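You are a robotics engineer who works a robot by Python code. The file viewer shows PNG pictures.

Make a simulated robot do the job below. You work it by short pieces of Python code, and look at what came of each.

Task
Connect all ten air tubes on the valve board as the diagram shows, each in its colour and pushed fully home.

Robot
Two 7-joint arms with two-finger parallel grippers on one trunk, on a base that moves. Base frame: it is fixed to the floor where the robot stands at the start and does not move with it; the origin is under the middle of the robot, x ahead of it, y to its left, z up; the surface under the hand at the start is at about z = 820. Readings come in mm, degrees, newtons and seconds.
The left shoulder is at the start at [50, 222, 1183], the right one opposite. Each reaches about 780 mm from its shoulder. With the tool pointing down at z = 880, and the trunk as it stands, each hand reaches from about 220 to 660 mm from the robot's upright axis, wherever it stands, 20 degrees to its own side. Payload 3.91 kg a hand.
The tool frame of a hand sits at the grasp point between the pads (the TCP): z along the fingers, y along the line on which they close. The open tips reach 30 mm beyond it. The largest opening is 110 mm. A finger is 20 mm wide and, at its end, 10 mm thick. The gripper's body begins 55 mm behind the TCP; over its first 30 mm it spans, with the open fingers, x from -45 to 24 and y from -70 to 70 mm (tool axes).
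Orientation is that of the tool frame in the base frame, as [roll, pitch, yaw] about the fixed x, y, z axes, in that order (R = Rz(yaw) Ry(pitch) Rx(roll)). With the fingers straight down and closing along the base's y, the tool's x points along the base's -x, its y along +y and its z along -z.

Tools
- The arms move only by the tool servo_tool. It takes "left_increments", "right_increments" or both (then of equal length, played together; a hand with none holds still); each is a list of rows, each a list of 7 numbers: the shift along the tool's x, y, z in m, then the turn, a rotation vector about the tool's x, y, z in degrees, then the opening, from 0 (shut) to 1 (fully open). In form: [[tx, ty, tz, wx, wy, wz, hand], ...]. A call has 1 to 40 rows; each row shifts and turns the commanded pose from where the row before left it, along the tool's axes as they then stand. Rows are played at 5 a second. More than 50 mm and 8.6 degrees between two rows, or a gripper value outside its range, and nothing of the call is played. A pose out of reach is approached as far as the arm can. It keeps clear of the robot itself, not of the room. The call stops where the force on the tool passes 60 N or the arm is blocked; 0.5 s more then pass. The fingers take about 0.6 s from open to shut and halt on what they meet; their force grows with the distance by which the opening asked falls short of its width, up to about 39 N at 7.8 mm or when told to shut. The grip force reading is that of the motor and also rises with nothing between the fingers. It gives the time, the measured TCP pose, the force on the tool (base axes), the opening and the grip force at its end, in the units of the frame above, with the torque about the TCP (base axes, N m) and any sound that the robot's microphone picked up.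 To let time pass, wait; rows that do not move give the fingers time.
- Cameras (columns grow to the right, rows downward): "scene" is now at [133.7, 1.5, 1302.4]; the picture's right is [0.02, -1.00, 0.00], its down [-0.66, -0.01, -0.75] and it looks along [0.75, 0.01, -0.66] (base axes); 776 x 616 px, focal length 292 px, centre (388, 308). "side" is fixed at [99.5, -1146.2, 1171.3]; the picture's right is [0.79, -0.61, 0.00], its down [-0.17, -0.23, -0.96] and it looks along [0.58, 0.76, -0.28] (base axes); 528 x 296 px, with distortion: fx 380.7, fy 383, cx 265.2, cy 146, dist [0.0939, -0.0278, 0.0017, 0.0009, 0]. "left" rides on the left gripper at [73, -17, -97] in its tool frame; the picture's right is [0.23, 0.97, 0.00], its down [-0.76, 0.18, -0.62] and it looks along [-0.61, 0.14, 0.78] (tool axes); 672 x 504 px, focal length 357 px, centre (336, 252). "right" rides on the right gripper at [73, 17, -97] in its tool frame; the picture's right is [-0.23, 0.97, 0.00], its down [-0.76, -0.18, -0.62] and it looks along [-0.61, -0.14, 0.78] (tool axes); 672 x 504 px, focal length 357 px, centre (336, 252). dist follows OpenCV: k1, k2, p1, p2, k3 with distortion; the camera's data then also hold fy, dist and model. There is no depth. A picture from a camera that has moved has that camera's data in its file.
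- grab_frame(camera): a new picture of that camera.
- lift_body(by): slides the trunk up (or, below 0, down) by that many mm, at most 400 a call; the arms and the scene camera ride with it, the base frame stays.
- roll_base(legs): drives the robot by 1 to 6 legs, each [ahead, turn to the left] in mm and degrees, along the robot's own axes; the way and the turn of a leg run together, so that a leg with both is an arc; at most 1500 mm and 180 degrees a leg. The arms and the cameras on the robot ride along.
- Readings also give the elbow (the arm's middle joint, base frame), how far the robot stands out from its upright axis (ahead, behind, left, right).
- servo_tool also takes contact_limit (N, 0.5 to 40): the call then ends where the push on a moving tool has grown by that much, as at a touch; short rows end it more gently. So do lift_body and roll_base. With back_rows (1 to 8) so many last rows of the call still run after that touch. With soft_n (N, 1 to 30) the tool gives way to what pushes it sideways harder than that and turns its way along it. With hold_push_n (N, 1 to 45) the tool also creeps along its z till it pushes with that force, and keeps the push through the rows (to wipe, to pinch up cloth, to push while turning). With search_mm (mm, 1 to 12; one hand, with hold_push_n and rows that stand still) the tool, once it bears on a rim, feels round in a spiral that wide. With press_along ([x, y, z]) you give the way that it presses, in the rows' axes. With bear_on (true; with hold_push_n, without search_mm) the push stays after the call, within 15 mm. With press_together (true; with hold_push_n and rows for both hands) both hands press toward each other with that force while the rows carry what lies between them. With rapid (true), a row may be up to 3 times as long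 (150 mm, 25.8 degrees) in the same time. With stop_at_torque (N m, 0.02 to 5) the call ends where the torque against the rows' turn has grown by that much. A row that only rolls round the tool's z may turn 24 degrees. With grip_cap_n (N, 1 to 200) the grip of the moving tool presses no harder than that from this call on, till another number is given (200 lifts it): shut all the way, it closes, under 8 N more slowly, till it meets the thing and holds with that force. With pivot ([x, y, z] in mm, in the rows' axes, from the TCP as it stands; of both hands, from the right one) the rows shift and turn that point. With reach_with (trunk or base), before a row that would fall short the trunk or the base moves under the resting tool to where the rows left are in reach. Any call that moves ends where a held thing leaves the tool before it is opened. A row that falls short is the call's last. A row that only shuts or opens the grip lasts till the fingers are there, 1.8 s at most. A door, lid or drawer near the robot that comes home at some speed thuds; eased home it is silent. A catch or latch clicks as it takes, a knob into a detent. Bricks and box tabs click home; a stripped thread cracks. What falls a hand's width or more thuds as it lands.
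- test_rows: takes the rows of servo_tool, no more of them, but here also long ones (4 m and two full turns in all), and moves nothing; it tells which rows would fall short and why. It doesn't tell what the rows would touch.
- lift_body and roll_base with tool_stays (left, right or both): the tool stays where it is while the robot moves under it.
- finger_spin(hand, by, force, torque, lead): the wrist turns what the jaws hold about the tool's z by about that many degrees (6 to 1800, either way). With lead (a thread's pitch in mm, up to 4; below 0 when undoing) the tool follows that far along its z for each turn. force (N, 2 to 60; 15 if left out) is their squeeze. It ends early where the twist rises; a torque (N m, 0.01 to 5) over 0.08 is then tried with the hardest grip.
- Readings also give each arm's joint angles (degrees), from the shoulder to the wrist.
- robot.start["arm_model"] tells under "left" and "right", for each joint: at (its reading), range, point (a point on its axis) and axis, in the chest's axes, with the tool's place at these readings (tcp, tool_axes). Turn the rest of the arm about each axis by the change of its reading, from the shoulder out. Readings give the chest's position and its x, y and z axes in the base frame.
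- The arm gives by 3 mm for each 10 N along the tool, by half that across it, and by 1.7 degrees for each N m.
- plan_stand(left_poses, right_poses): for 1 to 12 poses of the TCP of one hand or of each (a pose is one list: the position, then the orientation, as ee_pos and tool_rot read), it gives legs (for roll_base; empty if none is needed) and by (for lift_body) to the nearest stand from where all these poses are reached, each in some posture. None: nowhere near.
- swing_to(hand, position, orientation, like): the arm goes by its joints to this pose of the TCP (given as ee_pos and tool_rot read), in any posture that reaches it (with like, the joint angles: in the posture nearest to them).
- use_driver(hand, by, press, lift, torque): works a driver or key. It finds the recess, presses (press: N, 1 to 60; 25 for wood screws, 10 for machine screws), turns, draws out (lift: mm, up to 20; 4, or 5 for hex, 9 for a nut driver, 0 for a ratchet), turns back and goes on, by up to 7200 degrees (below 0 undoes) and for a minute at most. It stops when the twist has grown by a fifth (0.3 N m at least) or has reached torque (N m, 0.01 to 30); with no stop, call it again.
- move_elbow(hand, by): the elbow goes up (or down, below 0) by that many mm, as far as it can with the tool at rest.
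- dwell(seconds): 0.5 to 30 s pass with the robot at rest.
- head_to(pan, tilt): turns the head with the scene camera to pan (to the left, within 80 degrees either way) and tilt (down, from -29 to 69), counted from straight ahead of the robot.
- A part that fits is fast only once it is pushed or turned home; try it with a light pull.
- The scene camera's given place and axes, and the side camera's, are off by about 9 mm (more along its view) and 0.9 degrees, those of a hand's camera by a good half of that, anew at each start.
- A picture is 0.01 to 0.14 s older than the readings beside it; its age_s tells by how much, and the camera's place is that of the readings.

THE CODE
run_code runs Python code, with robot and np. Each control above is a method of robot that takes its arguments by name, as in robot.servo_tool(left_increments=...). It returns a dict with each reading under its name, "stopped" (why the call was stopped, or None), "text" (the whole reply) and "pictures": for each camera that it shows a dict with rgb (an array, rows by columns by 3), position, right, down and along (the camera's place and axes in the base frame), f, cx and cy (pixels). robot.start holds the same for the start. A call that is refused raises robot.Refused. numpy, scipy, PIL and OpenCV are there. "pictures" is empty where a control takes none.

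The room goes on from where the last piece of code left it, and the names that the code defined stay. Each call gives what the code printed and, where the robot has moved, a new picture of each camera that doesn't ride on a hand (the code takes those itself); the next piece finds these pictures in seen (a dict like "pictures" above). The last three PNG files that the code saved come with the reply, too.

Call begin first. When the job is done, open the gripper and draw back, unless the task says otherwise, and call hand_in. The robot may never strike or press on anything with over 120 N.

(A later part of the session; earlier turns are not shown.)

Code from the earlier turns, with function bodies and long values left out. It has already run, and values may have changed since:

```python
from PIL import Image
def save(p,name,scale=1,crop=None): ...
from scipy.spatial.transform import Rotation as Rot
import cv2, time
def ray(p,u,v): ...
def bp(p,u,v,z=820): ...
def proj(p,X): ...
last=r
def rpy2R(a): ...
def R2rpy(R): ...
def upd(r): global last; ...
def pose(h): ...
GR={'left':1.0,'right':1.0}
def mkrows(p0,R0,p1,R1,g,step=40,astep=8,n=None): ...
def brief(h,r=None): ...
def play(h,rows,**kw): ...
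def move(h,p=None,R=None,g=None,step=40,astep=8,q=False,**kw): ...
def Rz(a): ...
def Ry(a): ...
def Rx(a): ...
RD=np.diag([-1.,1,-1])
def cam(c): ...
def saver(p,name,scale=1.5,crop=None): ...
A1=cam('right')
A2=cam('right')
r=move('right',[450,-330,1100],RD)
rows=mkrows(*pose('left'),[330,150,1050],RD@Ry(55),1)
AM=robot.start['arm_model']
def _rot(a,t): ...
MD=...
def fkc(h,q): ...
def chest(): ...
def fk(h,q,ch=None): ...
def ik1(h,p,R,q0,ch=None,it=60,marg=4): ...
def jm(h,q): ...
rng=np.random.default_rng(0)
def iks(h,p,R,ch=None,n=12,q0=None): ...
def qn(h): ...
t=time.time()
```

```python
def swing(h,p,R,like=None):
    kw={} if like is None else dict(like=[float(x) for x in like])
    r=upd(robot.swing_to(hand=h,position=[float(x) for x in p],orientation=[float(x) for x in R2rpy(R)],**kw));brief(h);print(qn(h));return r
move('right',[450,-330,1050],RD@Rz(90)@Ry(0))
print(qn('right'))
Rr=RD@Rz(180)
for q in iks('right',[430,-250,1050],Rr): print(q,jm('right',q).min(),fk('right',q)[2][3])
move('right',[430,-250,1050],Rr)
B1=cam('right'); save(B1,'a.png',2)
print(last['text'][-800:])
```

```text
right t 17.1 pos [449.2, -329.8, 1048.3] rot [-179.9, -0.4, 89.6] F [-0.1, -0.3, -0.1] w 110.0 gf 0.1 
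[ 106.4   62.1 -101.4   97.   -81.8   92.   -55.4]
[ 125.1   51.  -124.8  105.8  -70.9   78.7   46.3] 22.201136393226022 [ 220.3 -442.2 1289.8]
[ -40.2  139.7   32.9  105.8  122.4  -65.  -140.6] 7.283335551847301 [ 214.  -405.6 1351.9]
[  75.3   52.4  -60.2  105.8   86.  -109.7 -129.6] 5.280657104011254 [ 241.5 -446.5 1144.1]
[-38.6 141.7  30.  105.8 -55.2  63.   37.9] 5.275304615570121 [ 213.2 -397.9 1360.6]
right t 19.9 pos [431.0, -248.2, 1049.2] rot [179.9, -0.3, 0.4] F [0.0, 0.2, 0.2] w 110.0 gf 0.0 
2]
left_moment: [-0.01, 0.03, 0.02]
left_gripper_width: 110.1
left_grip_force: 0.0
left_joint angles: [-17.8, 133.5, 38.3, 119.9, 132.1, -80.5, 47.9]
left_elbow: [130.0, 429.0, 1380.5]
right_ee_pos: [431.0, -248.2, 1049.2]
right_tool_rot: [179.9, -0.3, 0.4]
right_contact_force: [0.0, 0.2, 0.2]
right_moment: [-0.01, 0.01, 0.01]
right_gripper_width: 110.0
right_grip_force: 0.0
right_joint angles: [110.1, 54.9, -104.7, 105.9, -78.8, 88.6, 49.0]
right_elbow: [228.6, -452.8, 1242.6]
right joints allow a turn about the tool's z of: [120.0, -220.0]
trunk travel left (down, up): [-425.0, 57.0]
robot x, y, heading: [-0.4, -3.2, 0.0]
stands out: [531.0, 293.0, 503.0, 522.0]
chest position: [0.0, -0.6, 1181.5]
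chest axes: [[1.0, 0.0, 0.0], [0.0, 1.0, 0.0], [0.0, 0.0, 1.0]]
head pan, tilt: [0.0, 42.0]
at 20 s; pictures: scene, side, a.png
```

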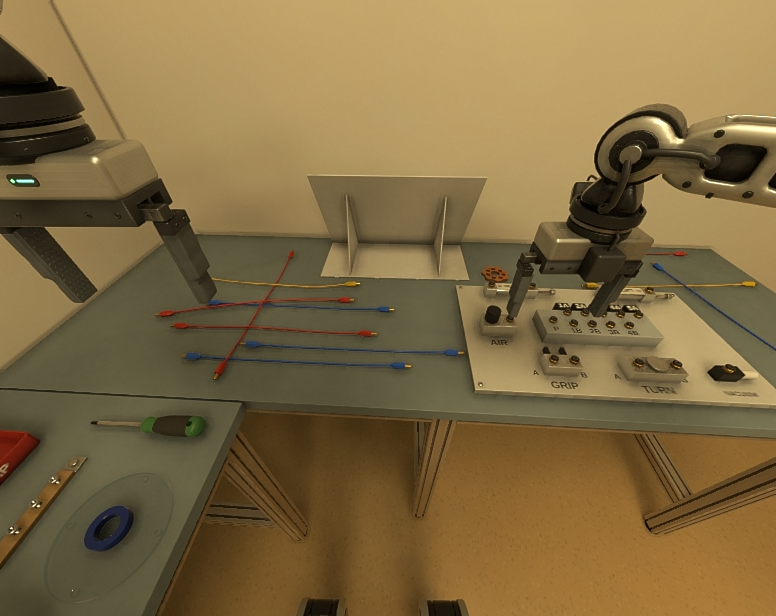

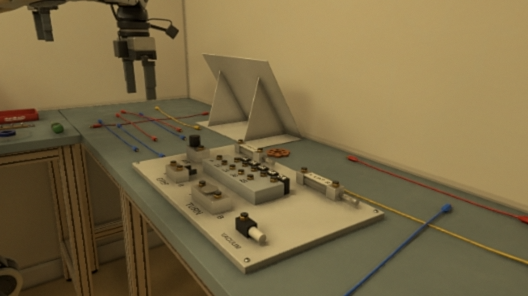

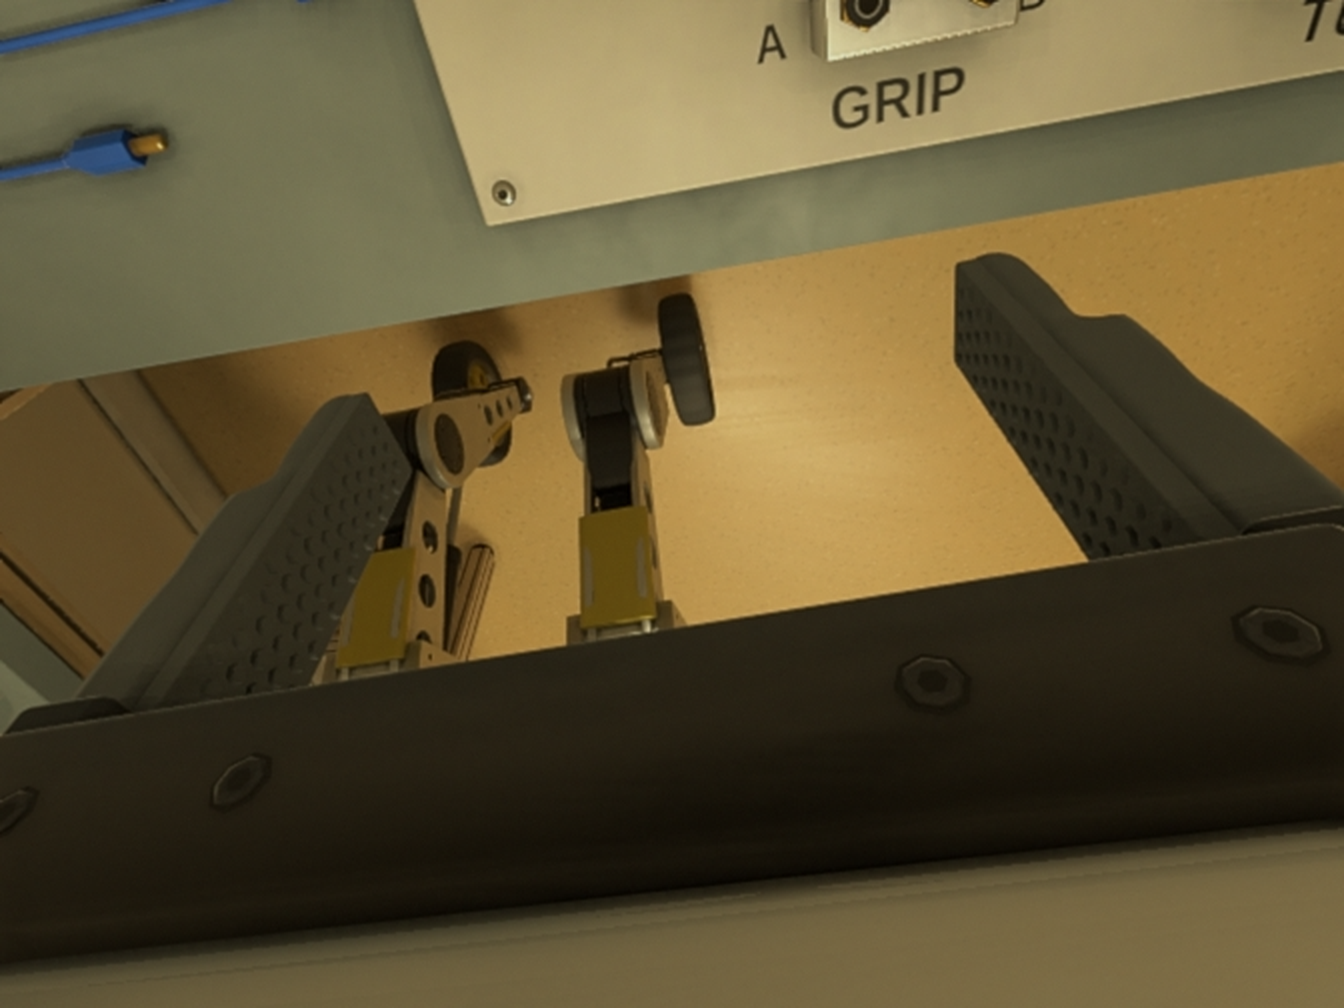

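```python
def ray(p,u,v):
    if 'dist' in p:
        K=np.array([[p['f'],0,p['cx']],[0,p['fy'],p['cy']],[0,0,1]]);x,y=cv2.undistortPoints(np.array([[[u,v]]],float),K,np.array(p['dist'],float))[0,0]
    else: x,y=(u-p['cx'])/p['f'],(v-p['cy'])/p['f']
    d=np.array(p['along'])+np.array(p['right'])*x+np.array(p['down'])*y
    return np.array(p['position'],float),d/np.linalg.norm(d)
def tri(obs):
    A=np.zeros((3,3));b=np.zeros(3);rs=[ray(*o) for o in obs]
    for o,d in rs: M=np.eye(3)-np.outer(d,d);A+=M;b+=M@o
    X=np.linalg.solve(A,b);return X,[round(float(np.linalg.norm(np.cross(X-o,d))),1) for o,d in rs]
S1=seen['scene'];D1=seen['side']
print('topL',tri([(S1,308,176),(D1,203,54)]))
print('topR',tri([(S1,487,178),(D1,268,61)]))
print('baseFL',tri([(S1,321,276),(D1,196,123)]))
print('baseBR',tri([(S1,461,246),(D1,301,139)]))
print('corner',tri([(S1,176,233),(D1,189,98)]))
print('boardFL',tri([(S1,474,392),(D1,133,163)]))
print('boardBR',tri([(S1,677,297),(D1,384,212)]))
print('tabcorner',tri([(S1,245,403),(D1,80,134)]))
for n,(u,v) in dict(wallL=(176,233),wallM=(500,242),wallR=(713,247),side1=(245,403),side2=(158,615),f1=(245,410),f2=(775,433)).items(): print(n,bp(S1,u,v))
print('legs',[bp(S1,u,v,0) for u,v in[(420,516),(655,533),(303,538)]])
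print('knee',tri([(S1,443,606),(B1,305,192)]),tri([(S1,320,606),(B1,212,215)]))
print('wheel',bp(B1,342,175,120),bp(B1,235,200,120))
```

```text
topL (array([ 816.9,  179. , 1086.9]), [4.1, 4.1])
topR (array([ 816.5, -222.2, 1083.6]), [4.9, 4.9])
baseFL (array([777.1, 182.5, 832.8]), [3.3, 3.3])
baseBR (array([ 954. , -231.2,  826.3]), [0.2, 0.2])
corner (array([1004.7,  694.8,  840.9]), [3.5, 3.5])
boardFL (array([ 416.9, -153.3,  836.3]), [4.9, 4.9])
boardBR (array([ 707.6, -737. ,  826.2]), [3.7, 3.7])
tabcorner (array([384.7, 244.7, 841.7]), [11.0, 11.0])
wallL [1052.2  730.7  820. ]
wallM [ 991.1 -367.3  820. ]
wallR [  959.6 -1040.7   820. ]
side1 [409.9 258.5 820. ]
side2 [146.1 260.9 820. ]
f1 [396.3 253.6 820. ]
f2 [ 355.7 -644.6  820. ]
legs [array([ 422.4, -118.7,    0. ]), array([ 372.1, -957.5,   -0. ]), array([356.9, 302. ,   0. ])]
knee (array([ 164. , -115. ,  477.4]), [7.6, 7.6]) (array([156.3, 117.2, 471.6]), [21.2, 21.2])
wheel [   8.6 -173.5  120. ] [ -1.6 188.6 120. ]
at 20 s; pictures: none, as the robot has not moved
```

```python
move('right',[400,-300,980],Rr@Rz(25)@Ry(-45))
B2=cam('right'); save(B2,'a.png',1.5)
move('right',[330,-430,960],Rr@Rz(55)@Ry(-45))
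B3=cam('right'); save(B3,'b.png',1.5)
print(last['text'][-600:])
```

```text
right t 21.8 pos [398.3, -301.8, 980.7] rot [180.0, 45.3, -25.0] F [-0.6, -0.8, -0.6] w 110.0 gf 0.0 
right t 23.0 pos [330.6, -428.4, 959.2] rot [180.0, 44.8, -55.4] F [-0.1, -0.8, -0.3] w 110.0 gf 0.0 
.4, 959.2]
right_tool_rot: [180.0, 44.8, -55.4]
right_contact_force: [-0.1, -0.8, -0.3]
right_moment: [-0.01, 0.04, 0.02]
right_gripper_width: 110.0
right_grip_force: 0.0
right_joint angles: [91.5, 77.2, -110.4, 75.6, -49.9, 100.5, 50.4]
right_elbow: [132.4, -510.6, 1183.1]
right joints allow a turn about the tool's z of: [120.0, -220.0]
trunk travel left (down, up): [-425.0, 57.0]
robot x, y, heading: [-0.4, -3.2, 0.0]
stands out: [459.0, 293.0, 503.0, 590.0]
chest position: [-0.6, -0.8, 1186.0]
chest axes: [[1.0, 0.0001, 0.0], [-0.0001, 1.0, 0.0], [0.0, 0.0, 1.0]]
head pan, tilt: [0.0, 42.0]
at 23 s; pictures: scene, side, a.png, b.png
```

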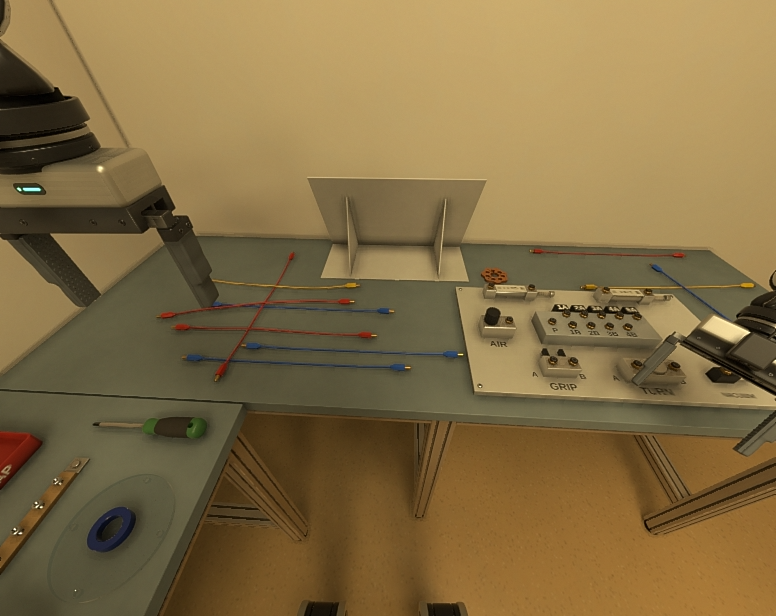

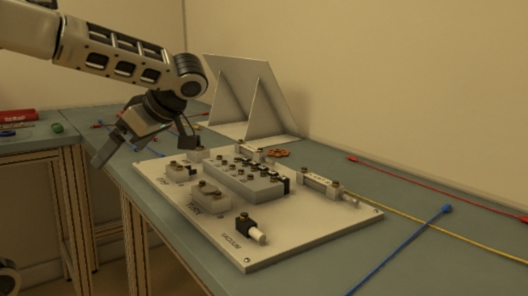

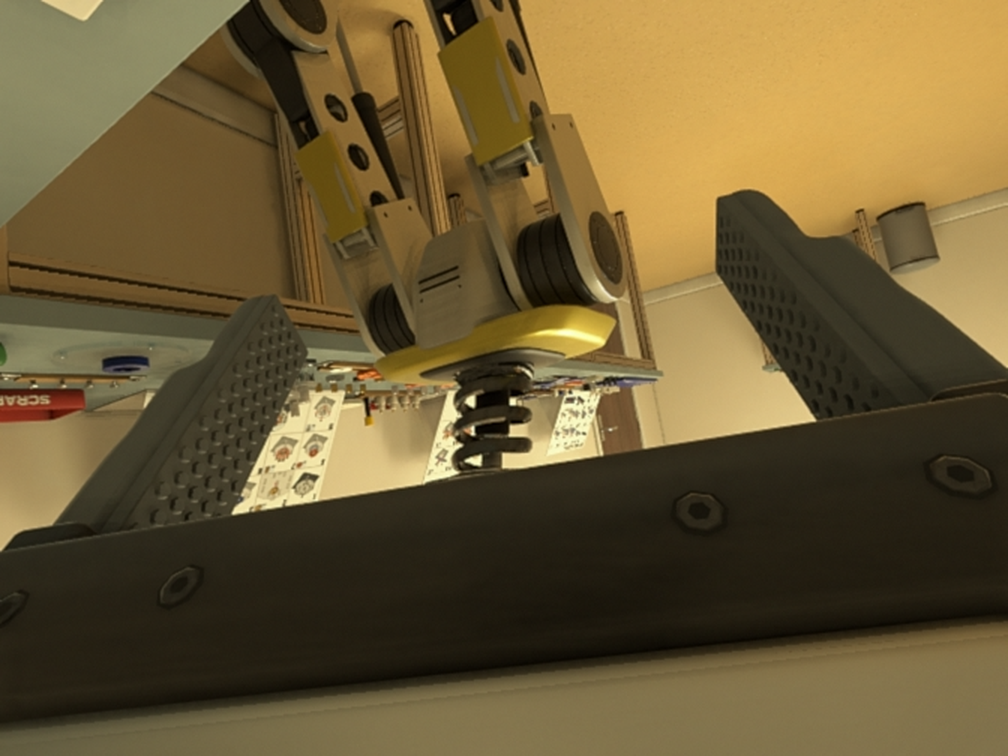

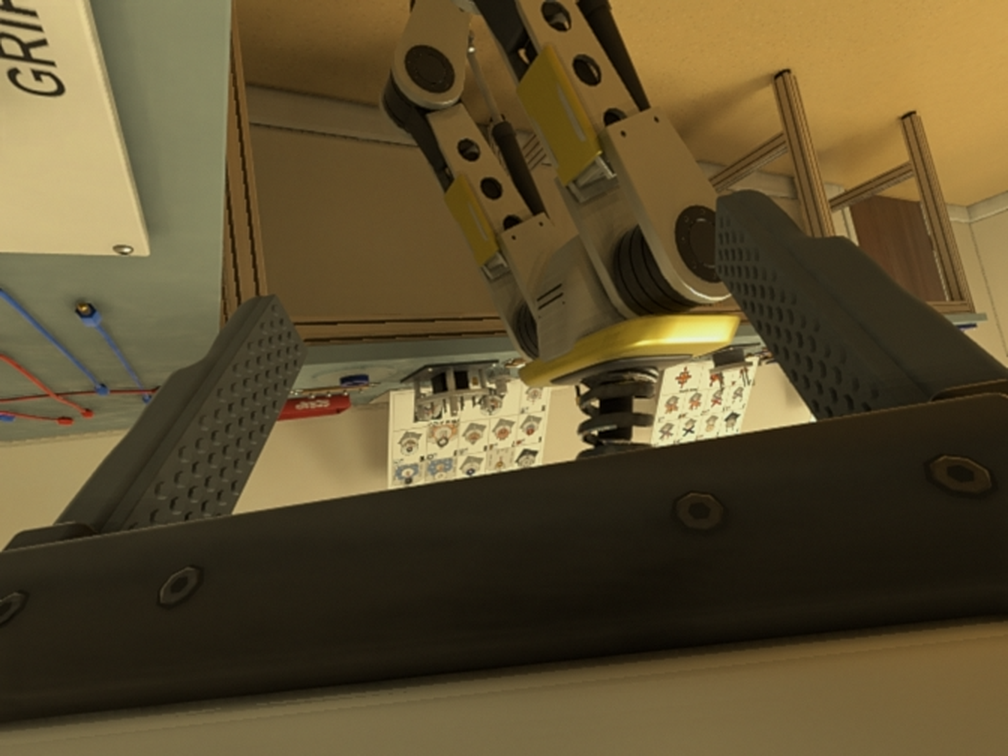

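```python
CAM={'right':np.array([73,17,-97.]),'left':np.array([73,-17,-97.])}
def chs(x,y,hd,z=1183): return np.array([x,y,z],float),Rz(hd)
print(bp(S1,437,424,775),bp(S1,455,424,775),bp(S1,416,422,775))
for (bx,by,hd) in[(150,0,20),(140,0,30),(130,0,35)]:
  for a in(10,25,38):
    R=Ry(-a)@Rr; C=np.array([950,-50,1200.]);p=C-R@CAM['right']
    s=iks('right',p,R,chs(bx,by,hd,1235))
    print(bx,hd,a,p,[(q.round(),fk('right',q,chs(bx,by,hd,1235))[2][3].round()) for q in s[:2]])
```

```text
[393.1 -91.2 775. ] [ 393.2 -124.7  775. ] [397.  -52.3 775. ]
150 20 10 [ 895.   -33.  1091.8] []
150 20 25 [ 924.8  -33.  1081.2] []
150 20 38 [ 952.2  -33.  1078.6] [(array([  90.,   14.,  -93.,   19., -106.,   55.,   32.]), array([ 567., -139., 1233.])), (array([  94.,   12., -120.,   19.,  100.,  -51., -148.]), array([ 566., -136., 1246.]))]
140 30 10 [ 895.   -33.  1091.8] [(array([ 91.,   8.,  67.,  18., 111.,  88.,   5.]), array([ 578.,  -75., 1247.])), (array([  90.,   25.,  -61.,   18., -121.,   89.,   21.]), array([ 589., -121., 1245.]))]
140 30 25 [ 924.8  -33.  1081.2] [(array([ 101.,   33., -118.,   38.,  -81.,   63.,   36.]), array([ 590., -168., 1275.])), (array([  79.,   31.,  -50.,   38., -136.,   81.,   29.]), array([ 590., -159., 1200.]))]
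140 30 38 [ 952.2  -33.  1078.6] [(array([  91.,   38.,  -94.,   44., -112.,   58.,   44.]), array([ 592., -188., 1238.])), (array([  96.,   37., -107.,   44.,   77.,  -55., -134.]), array([ 591., -185., 1255.]))]
130 35 10 [ 895.   -33.  1091.8] [(array([ 96.,  37., -97.,  28., -90.,  84.,  26.]), array([ 595., -143., 1261.])), (array([ 102.,   35., -118.,   28.,  109.,  -80., -154.]), array([ 593., -139., 1277.]))]
130 35 25 [ 924.8  -33.  1081.2] [(array([  93.,   44.,  -93.,   43., -103.,   71.,   37.]), array([ 595., -179., 1246.])), (array([  94.,   44.,  -95.,   43.,   79.,  -70., -143.]), array([ 595., -179., 1249.]))]
130 35 38 [ 952.2  -33.  1078.6] [(array([  80.,   45.,  -68.,   49., -129.,   66.,   40.]), array([ 593., -188., 1203.])), (array([  71.,   40.,  -43.,   49.,   35.,  -72., -146.]), array([ 589., -172., 1170.]))]
at 23 s; pictures: none, as the robot has not moved
```

```python
move('right',[400,-280,1150],Rr@Rz(30)@Ry(20))
upd(robot.lift_body(by=50));print(last['chest position'],last['trunk travel left (down, up)'])
r=upd(robot.roll_base(legs=[[140,0],[0,30]]));print(r['text'])
```

```text
right t 25.2 pos [398.5, -281.9, 1149.3] rot [179.7, -20.0, -29.8] F [0.1, 0.0, 1.1] w 110.0 gf 0.0 
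[0.6, -0.4, 1232.2] [-475.0, 7.0]
time: 31.9
left_ee_pos: [452.0, 226.9, 1206.5]
left_tool_rot: [-180.0, -0.1, -179.9]
left_contact_force: [0.4, 1.2, 0.2]
left_moment: [0.04, -0.03, -0.02]
left_gripper_width: 110.1
left_grip_force: 0.1
left_joint angles: [-17.9, 133.5, 38.3, 119.9, 132.0, -80.5, 48.0]
left_elbow: [249.2, 428.5, 1430.4]
right_ee_pos: [519.0, -279.7, 1200.2]
right_tool_rot: [179.8, -19.8, -29.9]
right_contact_force: [0.0, -0.3, 0.6]
right_moment: [0.01, 0.0, -0.02]
right_gripper_width: 110.0
right_grip_force: 0.2
right_joint angles: [122.8, 62.6, -97.2, 119.5, -86.1, 100.4, 84.3]
right_elbow: [300.8, -477.5, 1313.8]
trunk travel left (down, up): [-474.0, 9.0]
robot x, y, heading: [119.3, 4.5, -0.2]
stands out: [448.0, 293.0, 503.0, 541.0]
chest position: [118.8, 0.9, 1231.6]
chest axes: [[1.0, 0.0, 0.0], [0.0, 1.0, 0.0], [0.0, 0.0, 1.0]]
head pan, tilt: [0.0, 42.0]
stops so far: 1
stopped in leg 1: the robot was blocked (the scanner: something stands in the base's way); the commanded pose is now the measured one
at 32 s; pictures: scene, side
```

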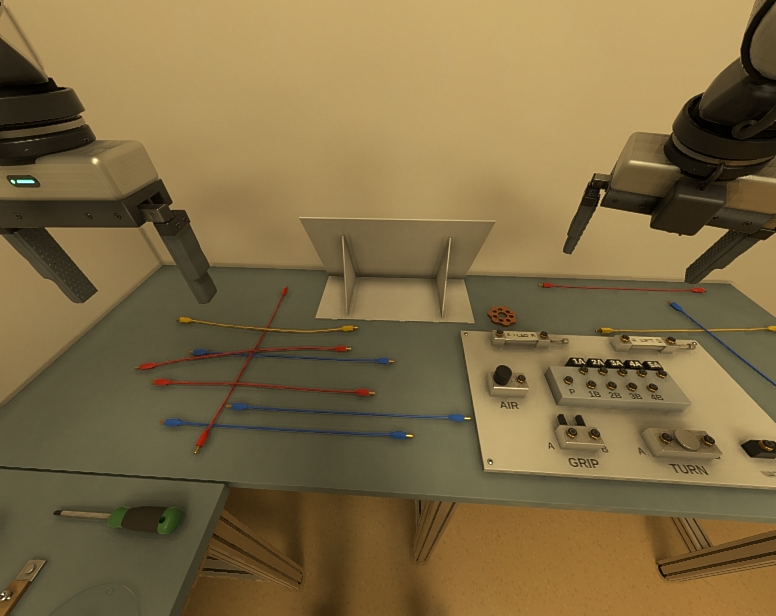

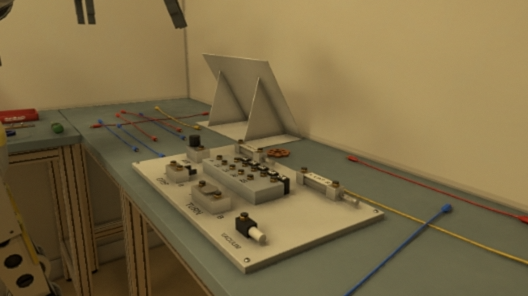

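```python
r=upd(robot.roll_base(legs=[[0,38]]));print(r['text'][-520:])
for a in(10,25,38):
    R=Ry(-a)@Rr; C=np.array([950,-50,1200.]);p=C-R@CAM['right']
    s=iks('right',p,R,q0=qn('right'))
    print(a,p,[(q.round(),fk('right',q)[2][3].round()) for q in s[:2]])
brief('right');brief('left')
```

```text
ight_contact_force: [-0.5, 0.2, 0.5]
right_moment: [-0.01, 0.01, 0.01]
right_gripper_width: 110.0
right_grip_force: 0.1
right_joint angles: [122.7, 62.6, -97.2, 119.5, -86.1, 100.4, 84.3]
right_elbow: [555.2, -266.7, 1313.2]
trunk travel left (down, up): [-474.0, 9.0]
robot x, y, heading: [118.6, -0.6, 37.8]
stands out: [448.0, 293.0, 503.0, 541.0]
chest position: [119.0, 0.8, 1231.6]
chest axes: [[0.7901, 0.613, -0.0001], [-0.613, 0.7901, 0.0003], [0.0002, -0.0002, 1.0]]
head pan, tilt: [0.0, 42.0]
stops so far: 1
10 [ 895.   -33.  1091.8] [(array([  98.,   39., -101.,   26.,  -86.,   84.,   24.]), array([ 591., -132., 1262.])), (array([ 87.,  16.,  55.,  26., 124.,  92.,   0.]), array([ 578.,  -51., 1229.]))]
25 [ 924.8  -33.  1081.2] [(array([  97.,   47., -102.,   42.,  -96.,   68.,   35.]), array([ 591., -171., 1255.])), (array([  83.,   45.,  -64.,   42., -122.,   78.,   32.]), array([ 592., -166., 1212.]))]
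38 [ 952.2  -33.  1078.6] [(array([  96.,   49., -104.,   48., -106.,   56.,   44.]), array([ 590., -184., 1248.])), (array([ 80.,   5.,  68.,  48., 120.,  62., -12.]), array([ 551.,    2., 1188.]))]
right t 34.2 pos [606.9, 23.7, 1199.2] rot [179.8, -19.8, 7.9] F [-0.5, 0.2, 0.5] w 110.0 gf 0.1 
left t 34.2 pos [243.2, 384.5, 1206.0] rot [179.9, 0.1, -142.1] F [0.0, 0.1, -0.6] w 110.1 gf 0.1
at 34 s; pictures: scene, side
```

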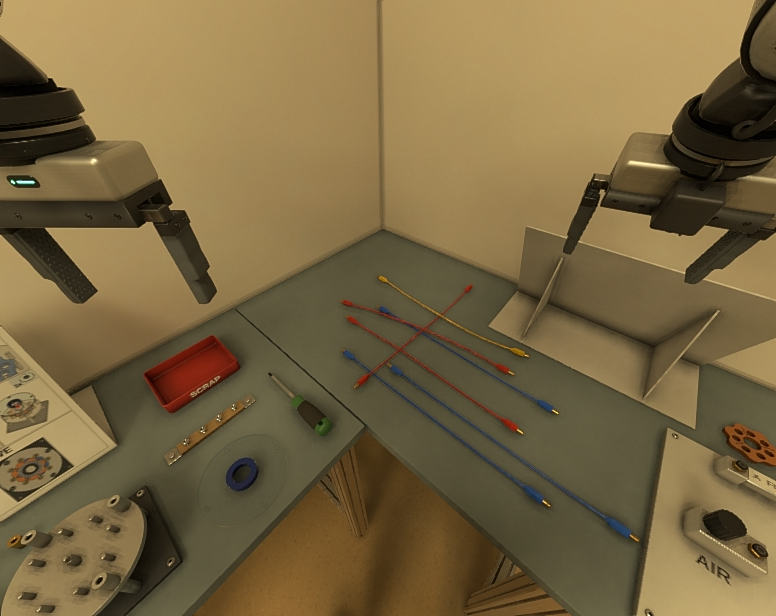

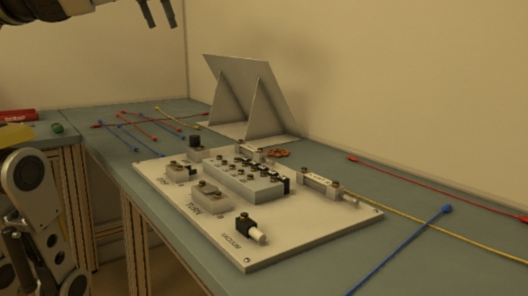

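```python
S2=seen['scene']
print(tri([(S2,383,229),(S1,176,233)]),tri([(S2,526,226),(S1,308,176)]),tri([(S2,521,290),(S1,333,243)]))
R=Ry(-18)@Rr
move('right',[750,-20,1200],R)
move('right',[875,-20,1170],R,step=25,contact_limit=8)
G1=cam('right');print(G1['position']);save(G1,'a.png',2)
print(last['text'][-600:])
```

```text
(array([1022.1,  715.9,  834.1]), [7.2, 7.2]) (array([ 885.4,  203.5, 1057.4]), [6.1, 6.1]) (array([1019.2,  188.4,  799.9]), [0.6, 0.6])
right t 35.5 pos [750.5, -20.6, 1200.7] rot [179.8, -18.0, 0.0] F [-0.5, -0.6, 1.1] w 110.0 gf 0.1 
right t 41.6 pos [875.1, -20.1, 1170.1] rot [-179.6, -17.9, -0.1] F [0.2, 0.1, -0.5] w 110.0 gf 0.0 
[ 914.9  -37.8 1285.4]
179.6, -17.9, -0.1]
right_contact_force: [0.2, 0.1, -0.5]
right_moment: [-0.02, 0.01, 0.02]
right_gripper_width: 110.0
right_grip_force: 0.0
right_joint angles: [109.0, 47.5, -101.2, 48.7, -93.1, 86.2, 37.9]
right_elbow: [584.8, -184.4, 1296.5]
right joints allow a turn about the tool's z of: [130.0, -210.0]
trunk travel left (down, up): [-474.0, 9.0]
robot x, y, heading: [118.6, -0.6, 37.8]
stands out: [639.0, 293.0, 503.0, 542.0]
chest position: [118.7, 1.0, 1229.1]
chest axes: [[0.7898, 0.6133, 0.0], [-0.6133, 0.7898, 0.0001], [0.0, -0.0001, 1.0]]
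head pan, tilt: [0.0, 42.0]
stops so far: 1
at 42 s; pictures: scene, side, a.png
```

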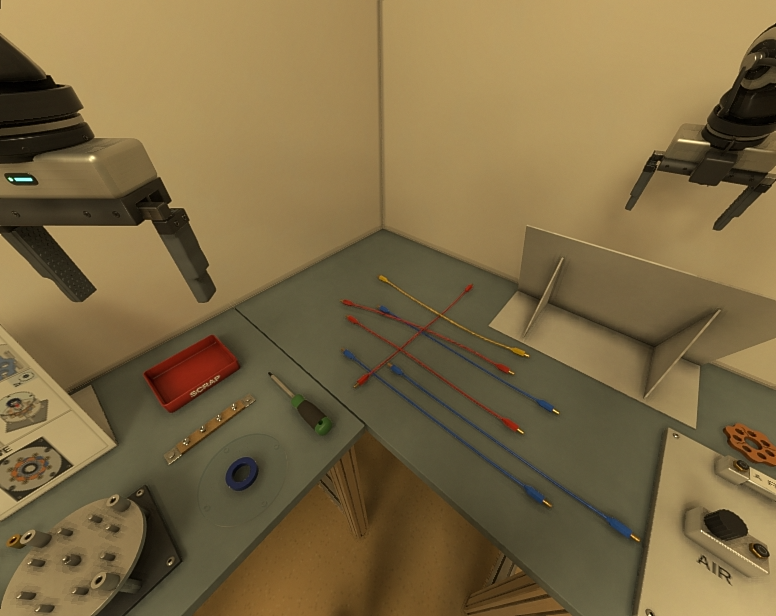

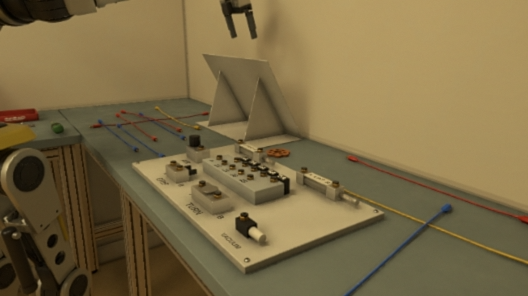

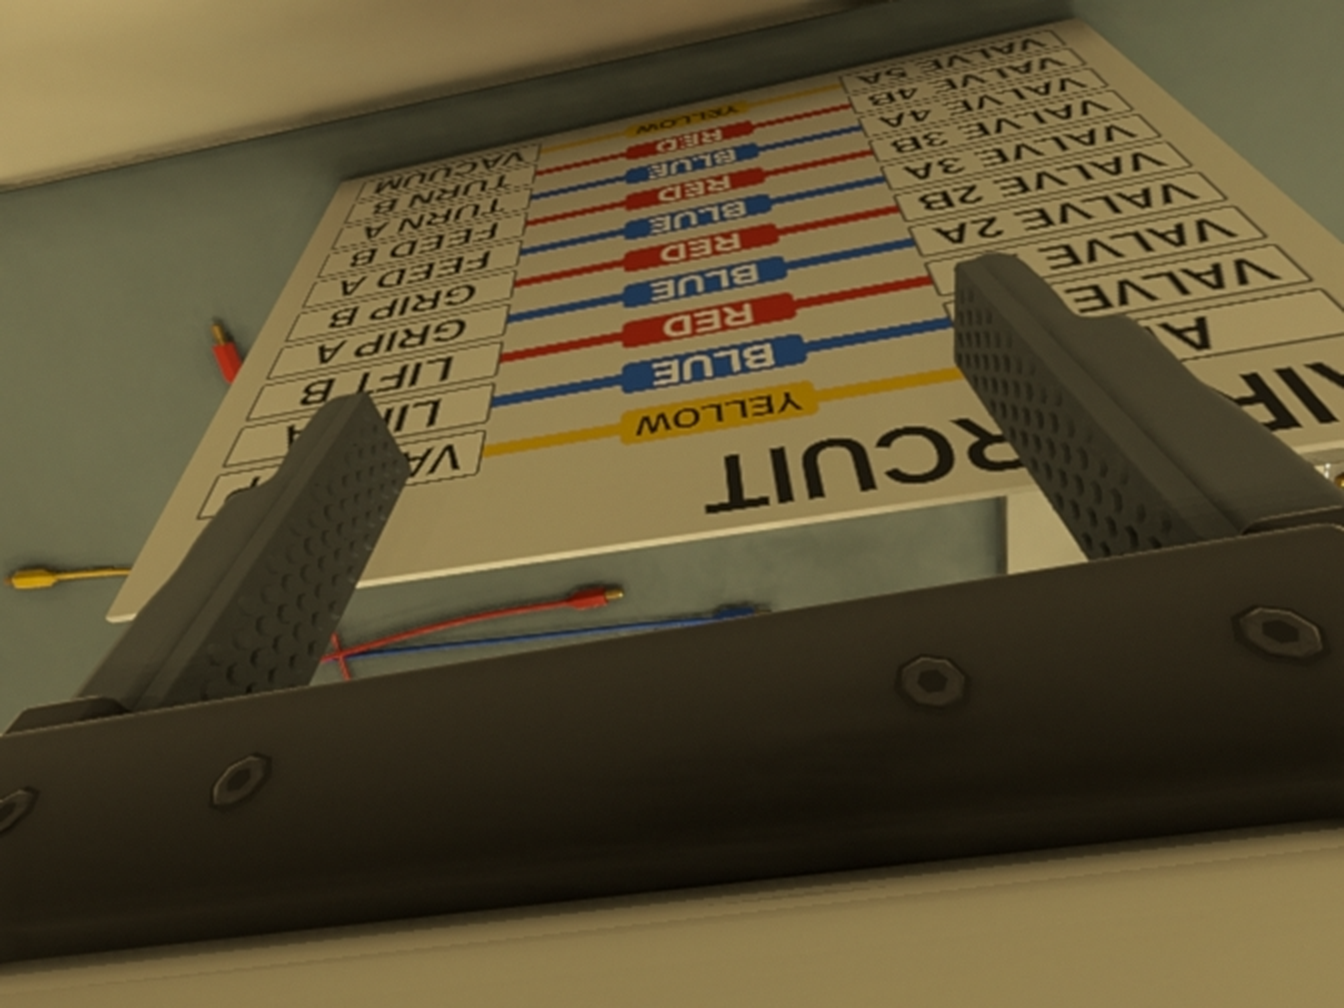

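```python
move('right',[910,-10,1150],R,g=0,step=15,contact_limit=8)
G2=cam('right')
def rect(p,o,ex,ey,W,H,s=2.5):
    u,v=np.meshgrid(np.arange(int(W*s))/s,np.arange(int(H*s))/s)
    X=np.array(o)+u[...,None]*np.array(ex)+v[...,None]*np.array(ey)
    uv=proj(p,X.reshape(-1,3)).reshape(u.shape+(2,)).astype(np.float32)
    return cv2.remap(p['rgb'],uv[...,0],uv[...,1],cv2.INTER_CUBIC)
ex=np.array([0.05,1,0]);ey=np.array([0.5,-0.025,-0.866])
Image.fromarray(rect(G2,[815,-260,1100],ex,ey,480,340)).save('a.png')
Image.fromarray(rect(G1,[815,-260,1100],ex,ey,480,340)).save('b.png')
print(bp(G1,100,80),bp(G1,400,15))
```

```text
right t 43.7 pos [911.2, -8.9, 1151.2] rot [-179.9, -18.1, 0.1] F [-0.2, -0.1, 0.2] w 0.0 gf 30.2 
[1024.1  275.7  820. ] [1006.3  -93.6  820. ]
at 44 s; pictures: scene, side, a.png, b.png
```

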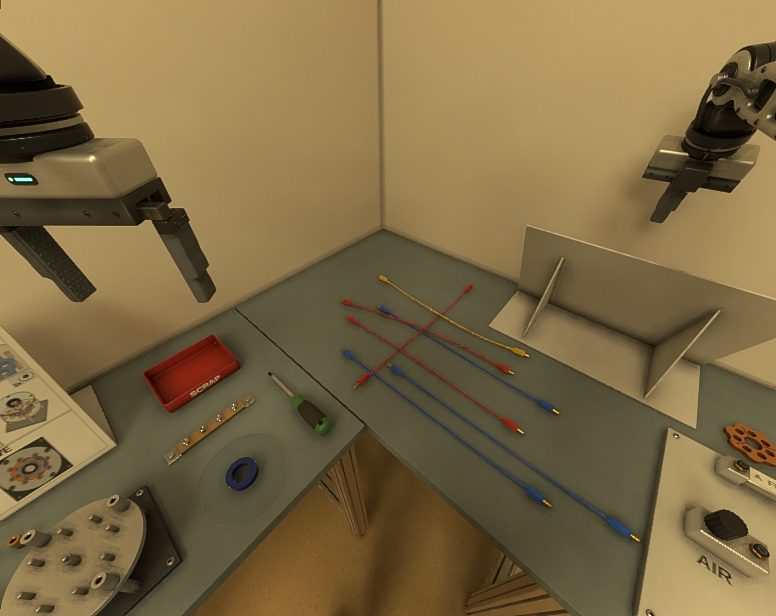

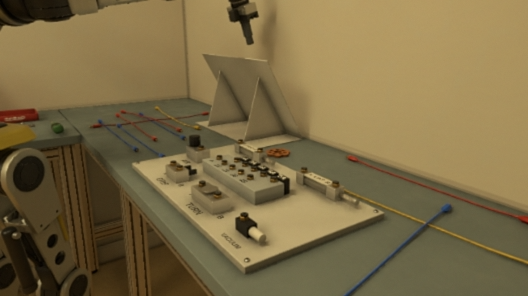

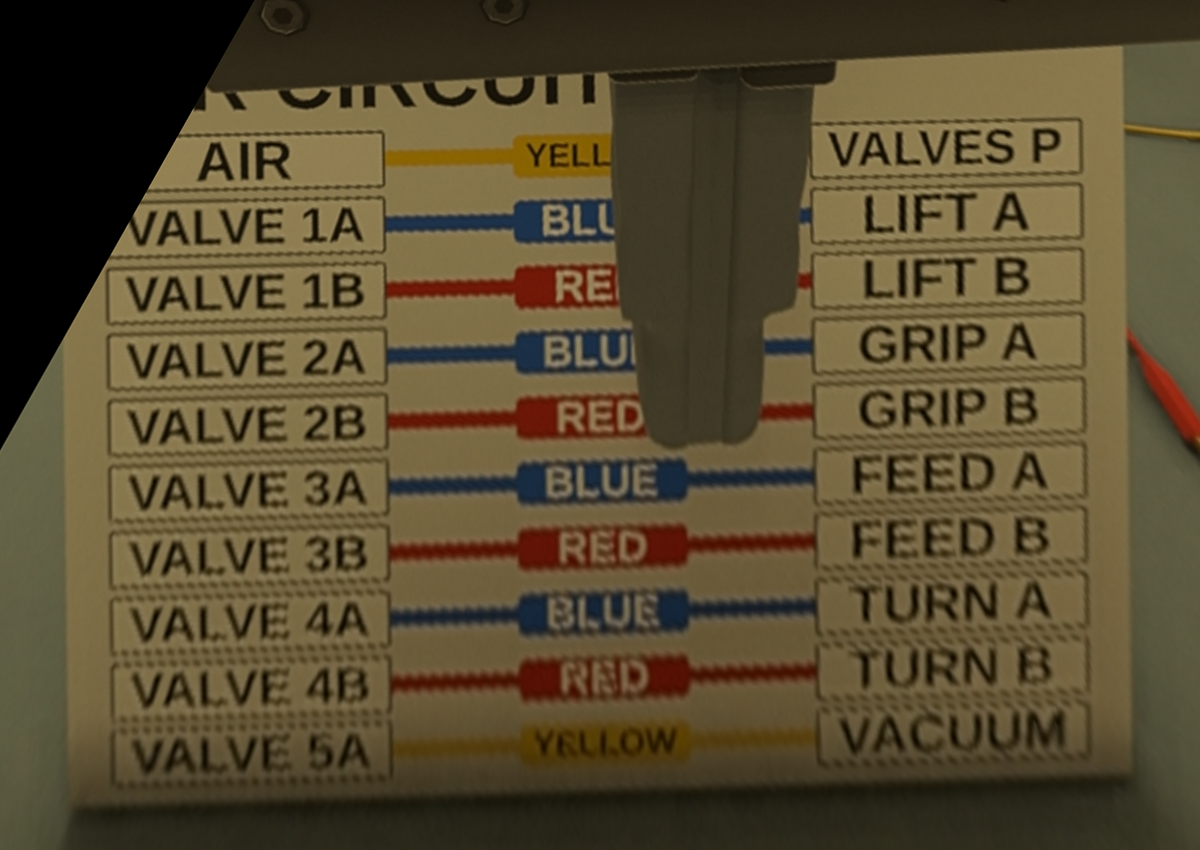

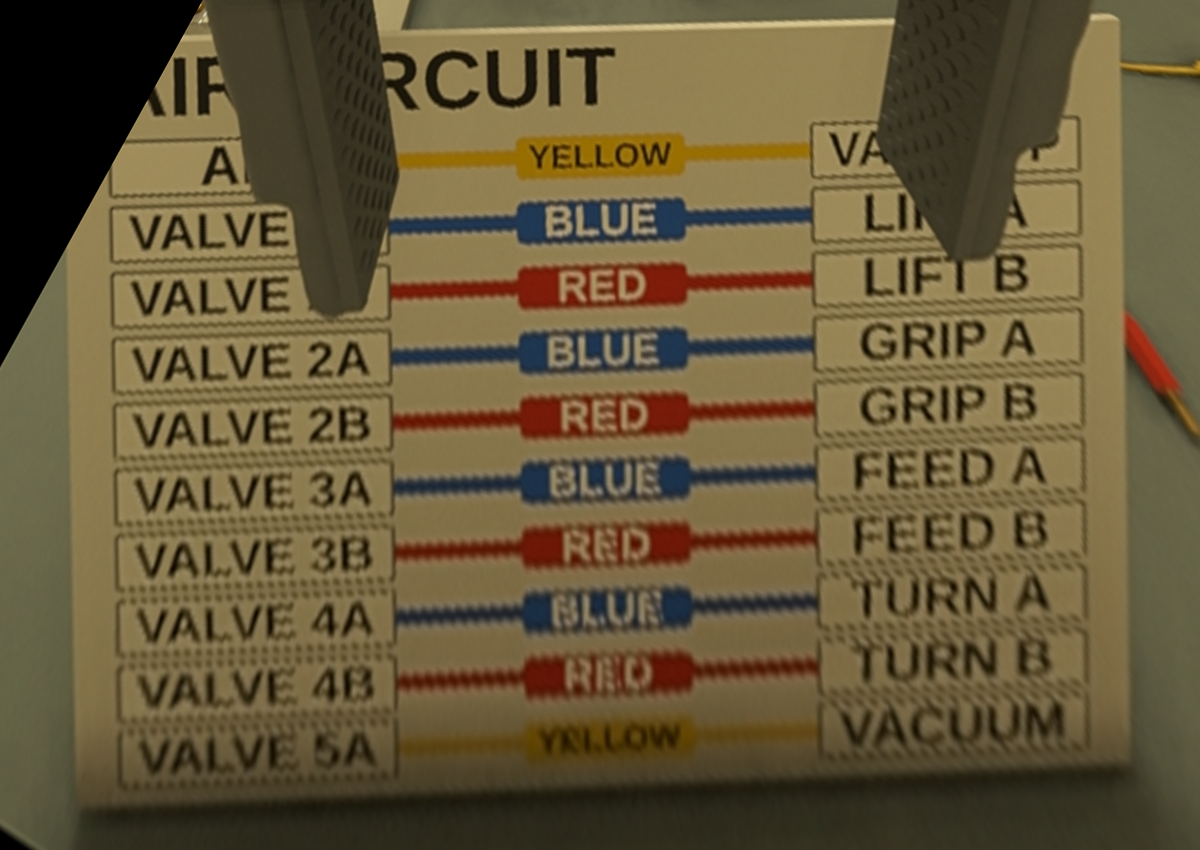

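```python
move('right',[860,-10,1200],R,g=1)
move('right',[520,-10,1200],Rz(38)@RD@Rz(120))
print(qn('right'))
r=upd(robot.roll_base(legs=[[-60,0],[0,52]]));print(r['stopped'],r['robot x, y, heading'])
```

```text
right t 44.5 pos [859.8, -10.8, 1199.4] rot [179.8, -18.4, 0.3] F [0.2, -0.3, -0.5] w 110.0 gf 0.0 
right t 47.5 pos [519.0, -7.5, 1201.9] rot [-179.5, 0.1, 97.9] F [0.4, 0.4, 0.0] w 110.0 gf 0.0 
[122.3  66.2 -90.9 124.3 -61.9 105.8   2.1]
None [69.0, -38.8, 89.3]
at 51 s; pictures: scene, side
```

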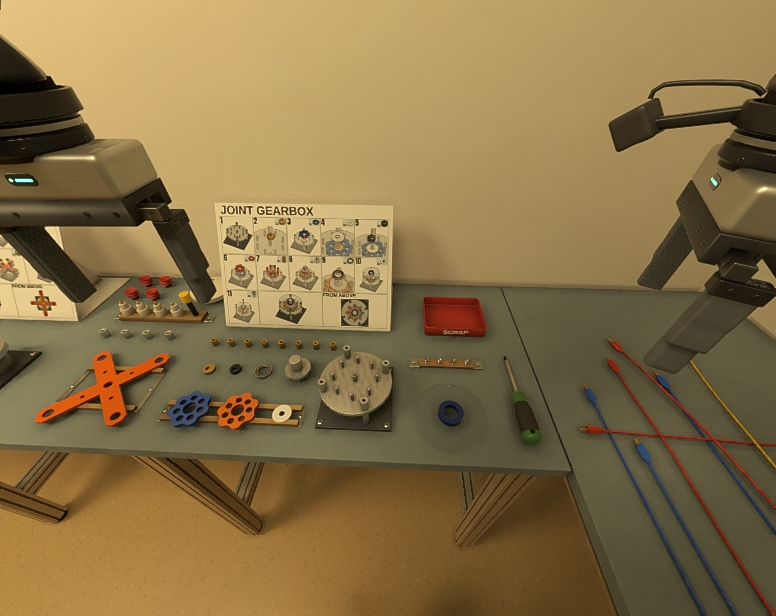

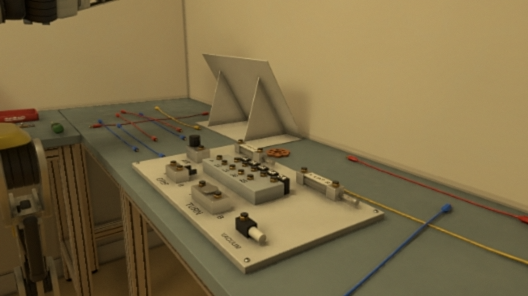

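```python
r=upd(robot.roll_base(legs=[[-400,0],[0,-92]]));print(r['stopped'],r['robot x, y, heading'])
upd(robot.head_to(pan=0,tilt=50))
brief('left');brief('right')
S3=cam('scene');save(S3,'a.png',3,(180,160,620,420))
```

```text
None [68.0, -435.5, -2.2]
left t 58.4 pos [407.2, -219.3, 1205.0] rot [-179.9, 0.0, 177.9] F [0.1, 0.3, 0.3] w 110.1 gf 0.1 
right t 58.4 pos [367.9, -697.6, 1201.6] rot [-179.6, 0.1, 57.8] F [0.3, 0.5, 0.0] w 110.0 gf 0.1
at 58 s; pictures: scene, side, a.png
```

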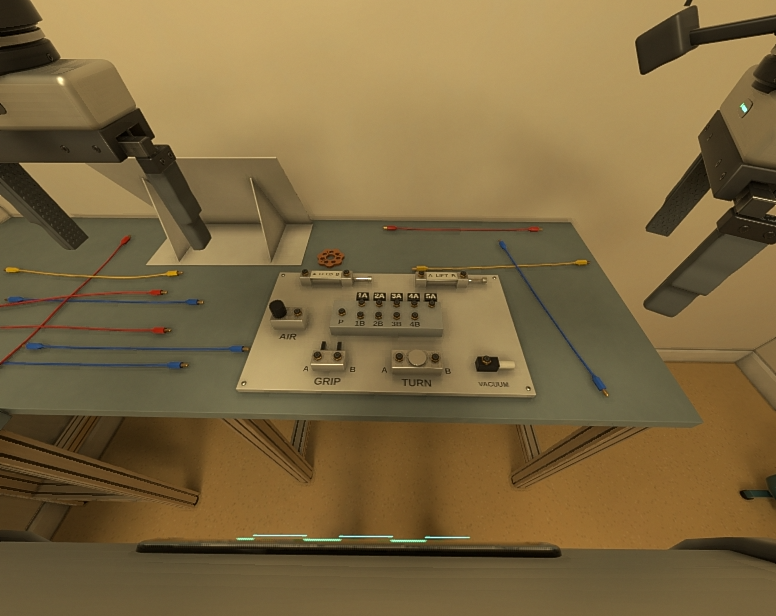

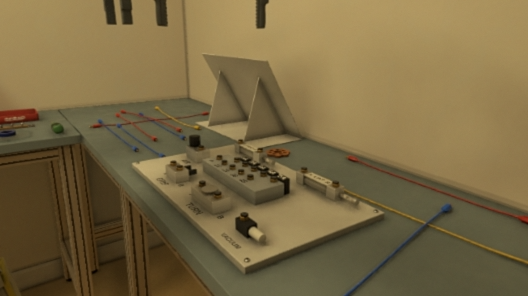

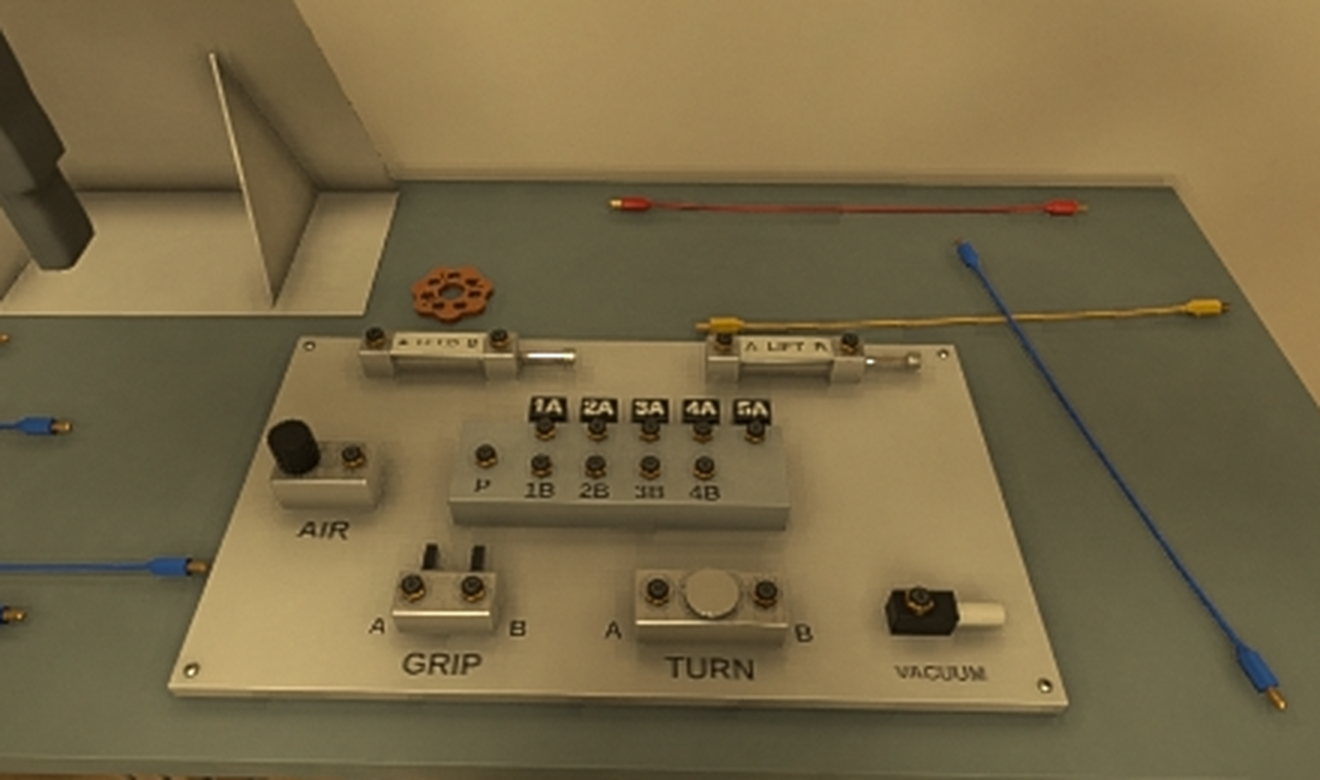

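```python
Rl=RD@Rz(-60)
s=iks('left',[420,-200,1200],Rl,n=20)
for q in s: print(q,jm('left',q).min(),fk('left',q)[2][3])
q,e=ik1('left',[420,-200,1200],Rl,[120,60,-100,115,-70,100,-40]);print(q,e)
swing('left',[420,-200,1200],Rl,like=q)
r=upd(robot.roll_base(legs=[[45,0]]));print(r['stopped'],r['robot x, y, heading'])
upd(robot.lift_body(by=-80));print(last['chest position'])
```

```text
[ 137.4   60.3 -112.8  118.   118.6  -96.7  116.9] 18.270063200041747 [ 249.7   29.3 1346.4]
[-43.2 119.7  67.9 117.9 -61.5  97.  -62.9] 17.988771739502752 [ 250.5   29.5 1345.2]
[-15.8 133.8  31.8 117.9 -48.4  78.9 -75.5] 13.215343699111827 [ 206.   -10.8 1432.2]
[113.1  62.  -83.9 117.9 -67.2 107.7 -57.7] 7.281547593015162 [ 277.4   32.3 1294.9]
[-10.4 141.3  22.9 118.  138.1 -72.8  98.2] 5.729429561958966 [ 191.6  -37.7 1461.1]
[123.1  62.  -95.7 117.9 -65.  103.3 -59.7] 6.892105611936156e-05
left t 63.8 pos [419.2, -199.3, 1198.9] rot [-179.8, 0.1, -120.0] F [1.0, 0.1, -0.1] w 110.1 gf 0.1 
[118.2  62.  -89.7 118.2 -66.1 105.5 -58.4]
None [111.6, -436.0, -2.3]
[110.5, -436.4, 1153.2]
at 67 s; pictures: scene, side
```

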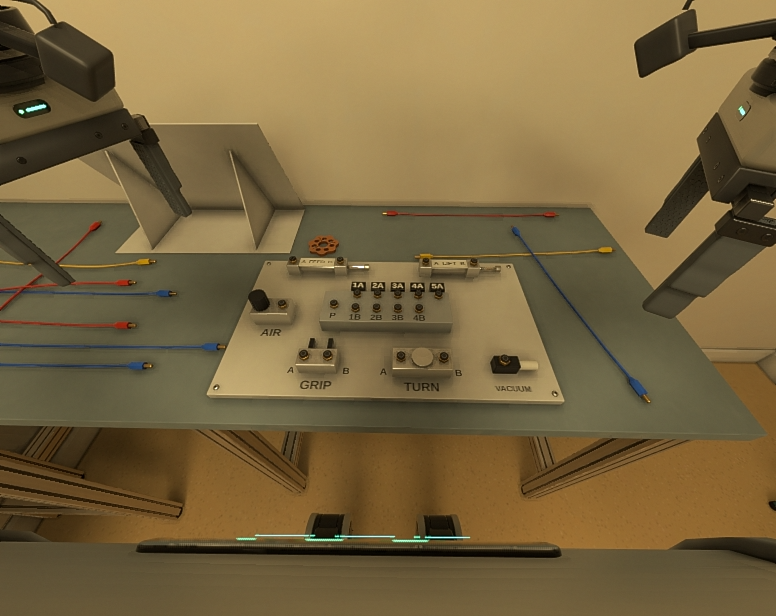

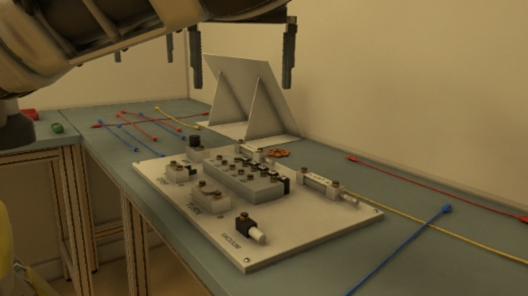

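```python
def Rt(az,tilt): return Rz(az-180)@RD@Ry(-tilt)
def short():
    t=last['text'];return [l for l in t.split('\n') if 'out of reach' in l or 'short' in l]
def goto(h,p,R,g=None,**kw):
    move(h,p,R,g,q=True,**kw)
    if short(): print(h,short())
    return last
SV={'left':[],'right':[]}
for p,az,t in[([480,-640,1000],-90,0),([560,-640,970],-90,0),([670,-620,970],-100,0),([660,-520,980],-130,5),([600,-450,990],-150,0),([500,-520,980],-150,0),([500,-430,960],-100,20),([600,-450,980],-80,25),([560,-560,1000],-45,0)]:
    goto('right',p,Rt(az,t),g=1);SV['right'].append(cam('right'))
goto('right',[450,-750,1100],Rt(-90,0))
for p,az,t in[([500,-260,1000],90,0),([580,-270,980],90,0),([690,-280,970],100,0),([670,-380,980],130,5),([600,-450,990],150,0),([500,-380,980],150,0),([500,-450,960],100,20),([620,-450,980],80,25),([560,-340,1000],45,0)]:
    goto('left',p,Rt(az,t),g=1);SV['left'].append(cam('left'))
goto('left',[470,-150,1100],Rt(90,0))
def sheet(ims,name,cols=3,scale=1):
    ims=[i['rgb'] if isinstance(i,dict) else i for i in ims]
    h,w=ims[0].shape[:2];rows=(len(ims)+cols-1)//cols;S=np.zeros((rows*h,cols*w,3),np.uint8)
    for k,i in enumerate(ims):S[k//cols*h:(k//cols+1)*h,k%cols*w:(k%cols+1)*w]=i
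    save(S,name,scale)
sheet(SV['right'],'a.png',3,0.8);sheet(SV['left'],'b.png',3,0.8)
```

```text
right ['right hand out of reach, approached as far as the arm can: row 2 (row 2: joint 3, 7 at its end (1 is at the shoulder); short by 26.0 mm and 6.0 degrees)']
right ['right hand out of reach, approached as far as the arm can: row 1 (row 1: joint 3, 7 at its end (1 is at the shoulder); short by 33.0 mm and 3.0 degrees)']
left ['left hand out of reach, approached as far as the arm can: row 16 (row 16: joint 7 at its end (1 is at the shoulder); short by 5.0 mm and 6.0 degrees)']
left ['left hand out of reach, approached as far as the arm can: row 1 (row 1: joint 7 at its end (1 is at the shoulder); short by 23.0 mm and 7.0 degrees)']
left ['left hand out of reach, approached as far as the arm can: row 1 (row 1: joint 6, 7 at its end (1 is at the shoulder); short by 32.0 mm and 3.0 degrees)']
left ['left hand out of reach, approached as far as the arm can: row 3 (row 3: joint 7 at its end (1 is at the shoulder); short by 38.0 mm and 2.0 degrees)']
left ['left hand out of reach, approached as far as the arm can: row 1 (row 1: joint 7 at its end (1 is at the shoulder); short by 33.0 mm and 6.0 degrees)']
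left ['left hand out of reach, approached as far as the arm can: row 1 (row 1: joint 7 at its end (1 is at the shoulder); short by 17.0 mm and 7.0 degrees)']
left ['left hand out of reach, approached as far as the arm can: row 1 (row 1: joint 7 at its end (1 is at the shoulder); short by 31.0 mm and 2.0 degrees)']
at 95 s; pictures: scene, side, a.png, b.png
```

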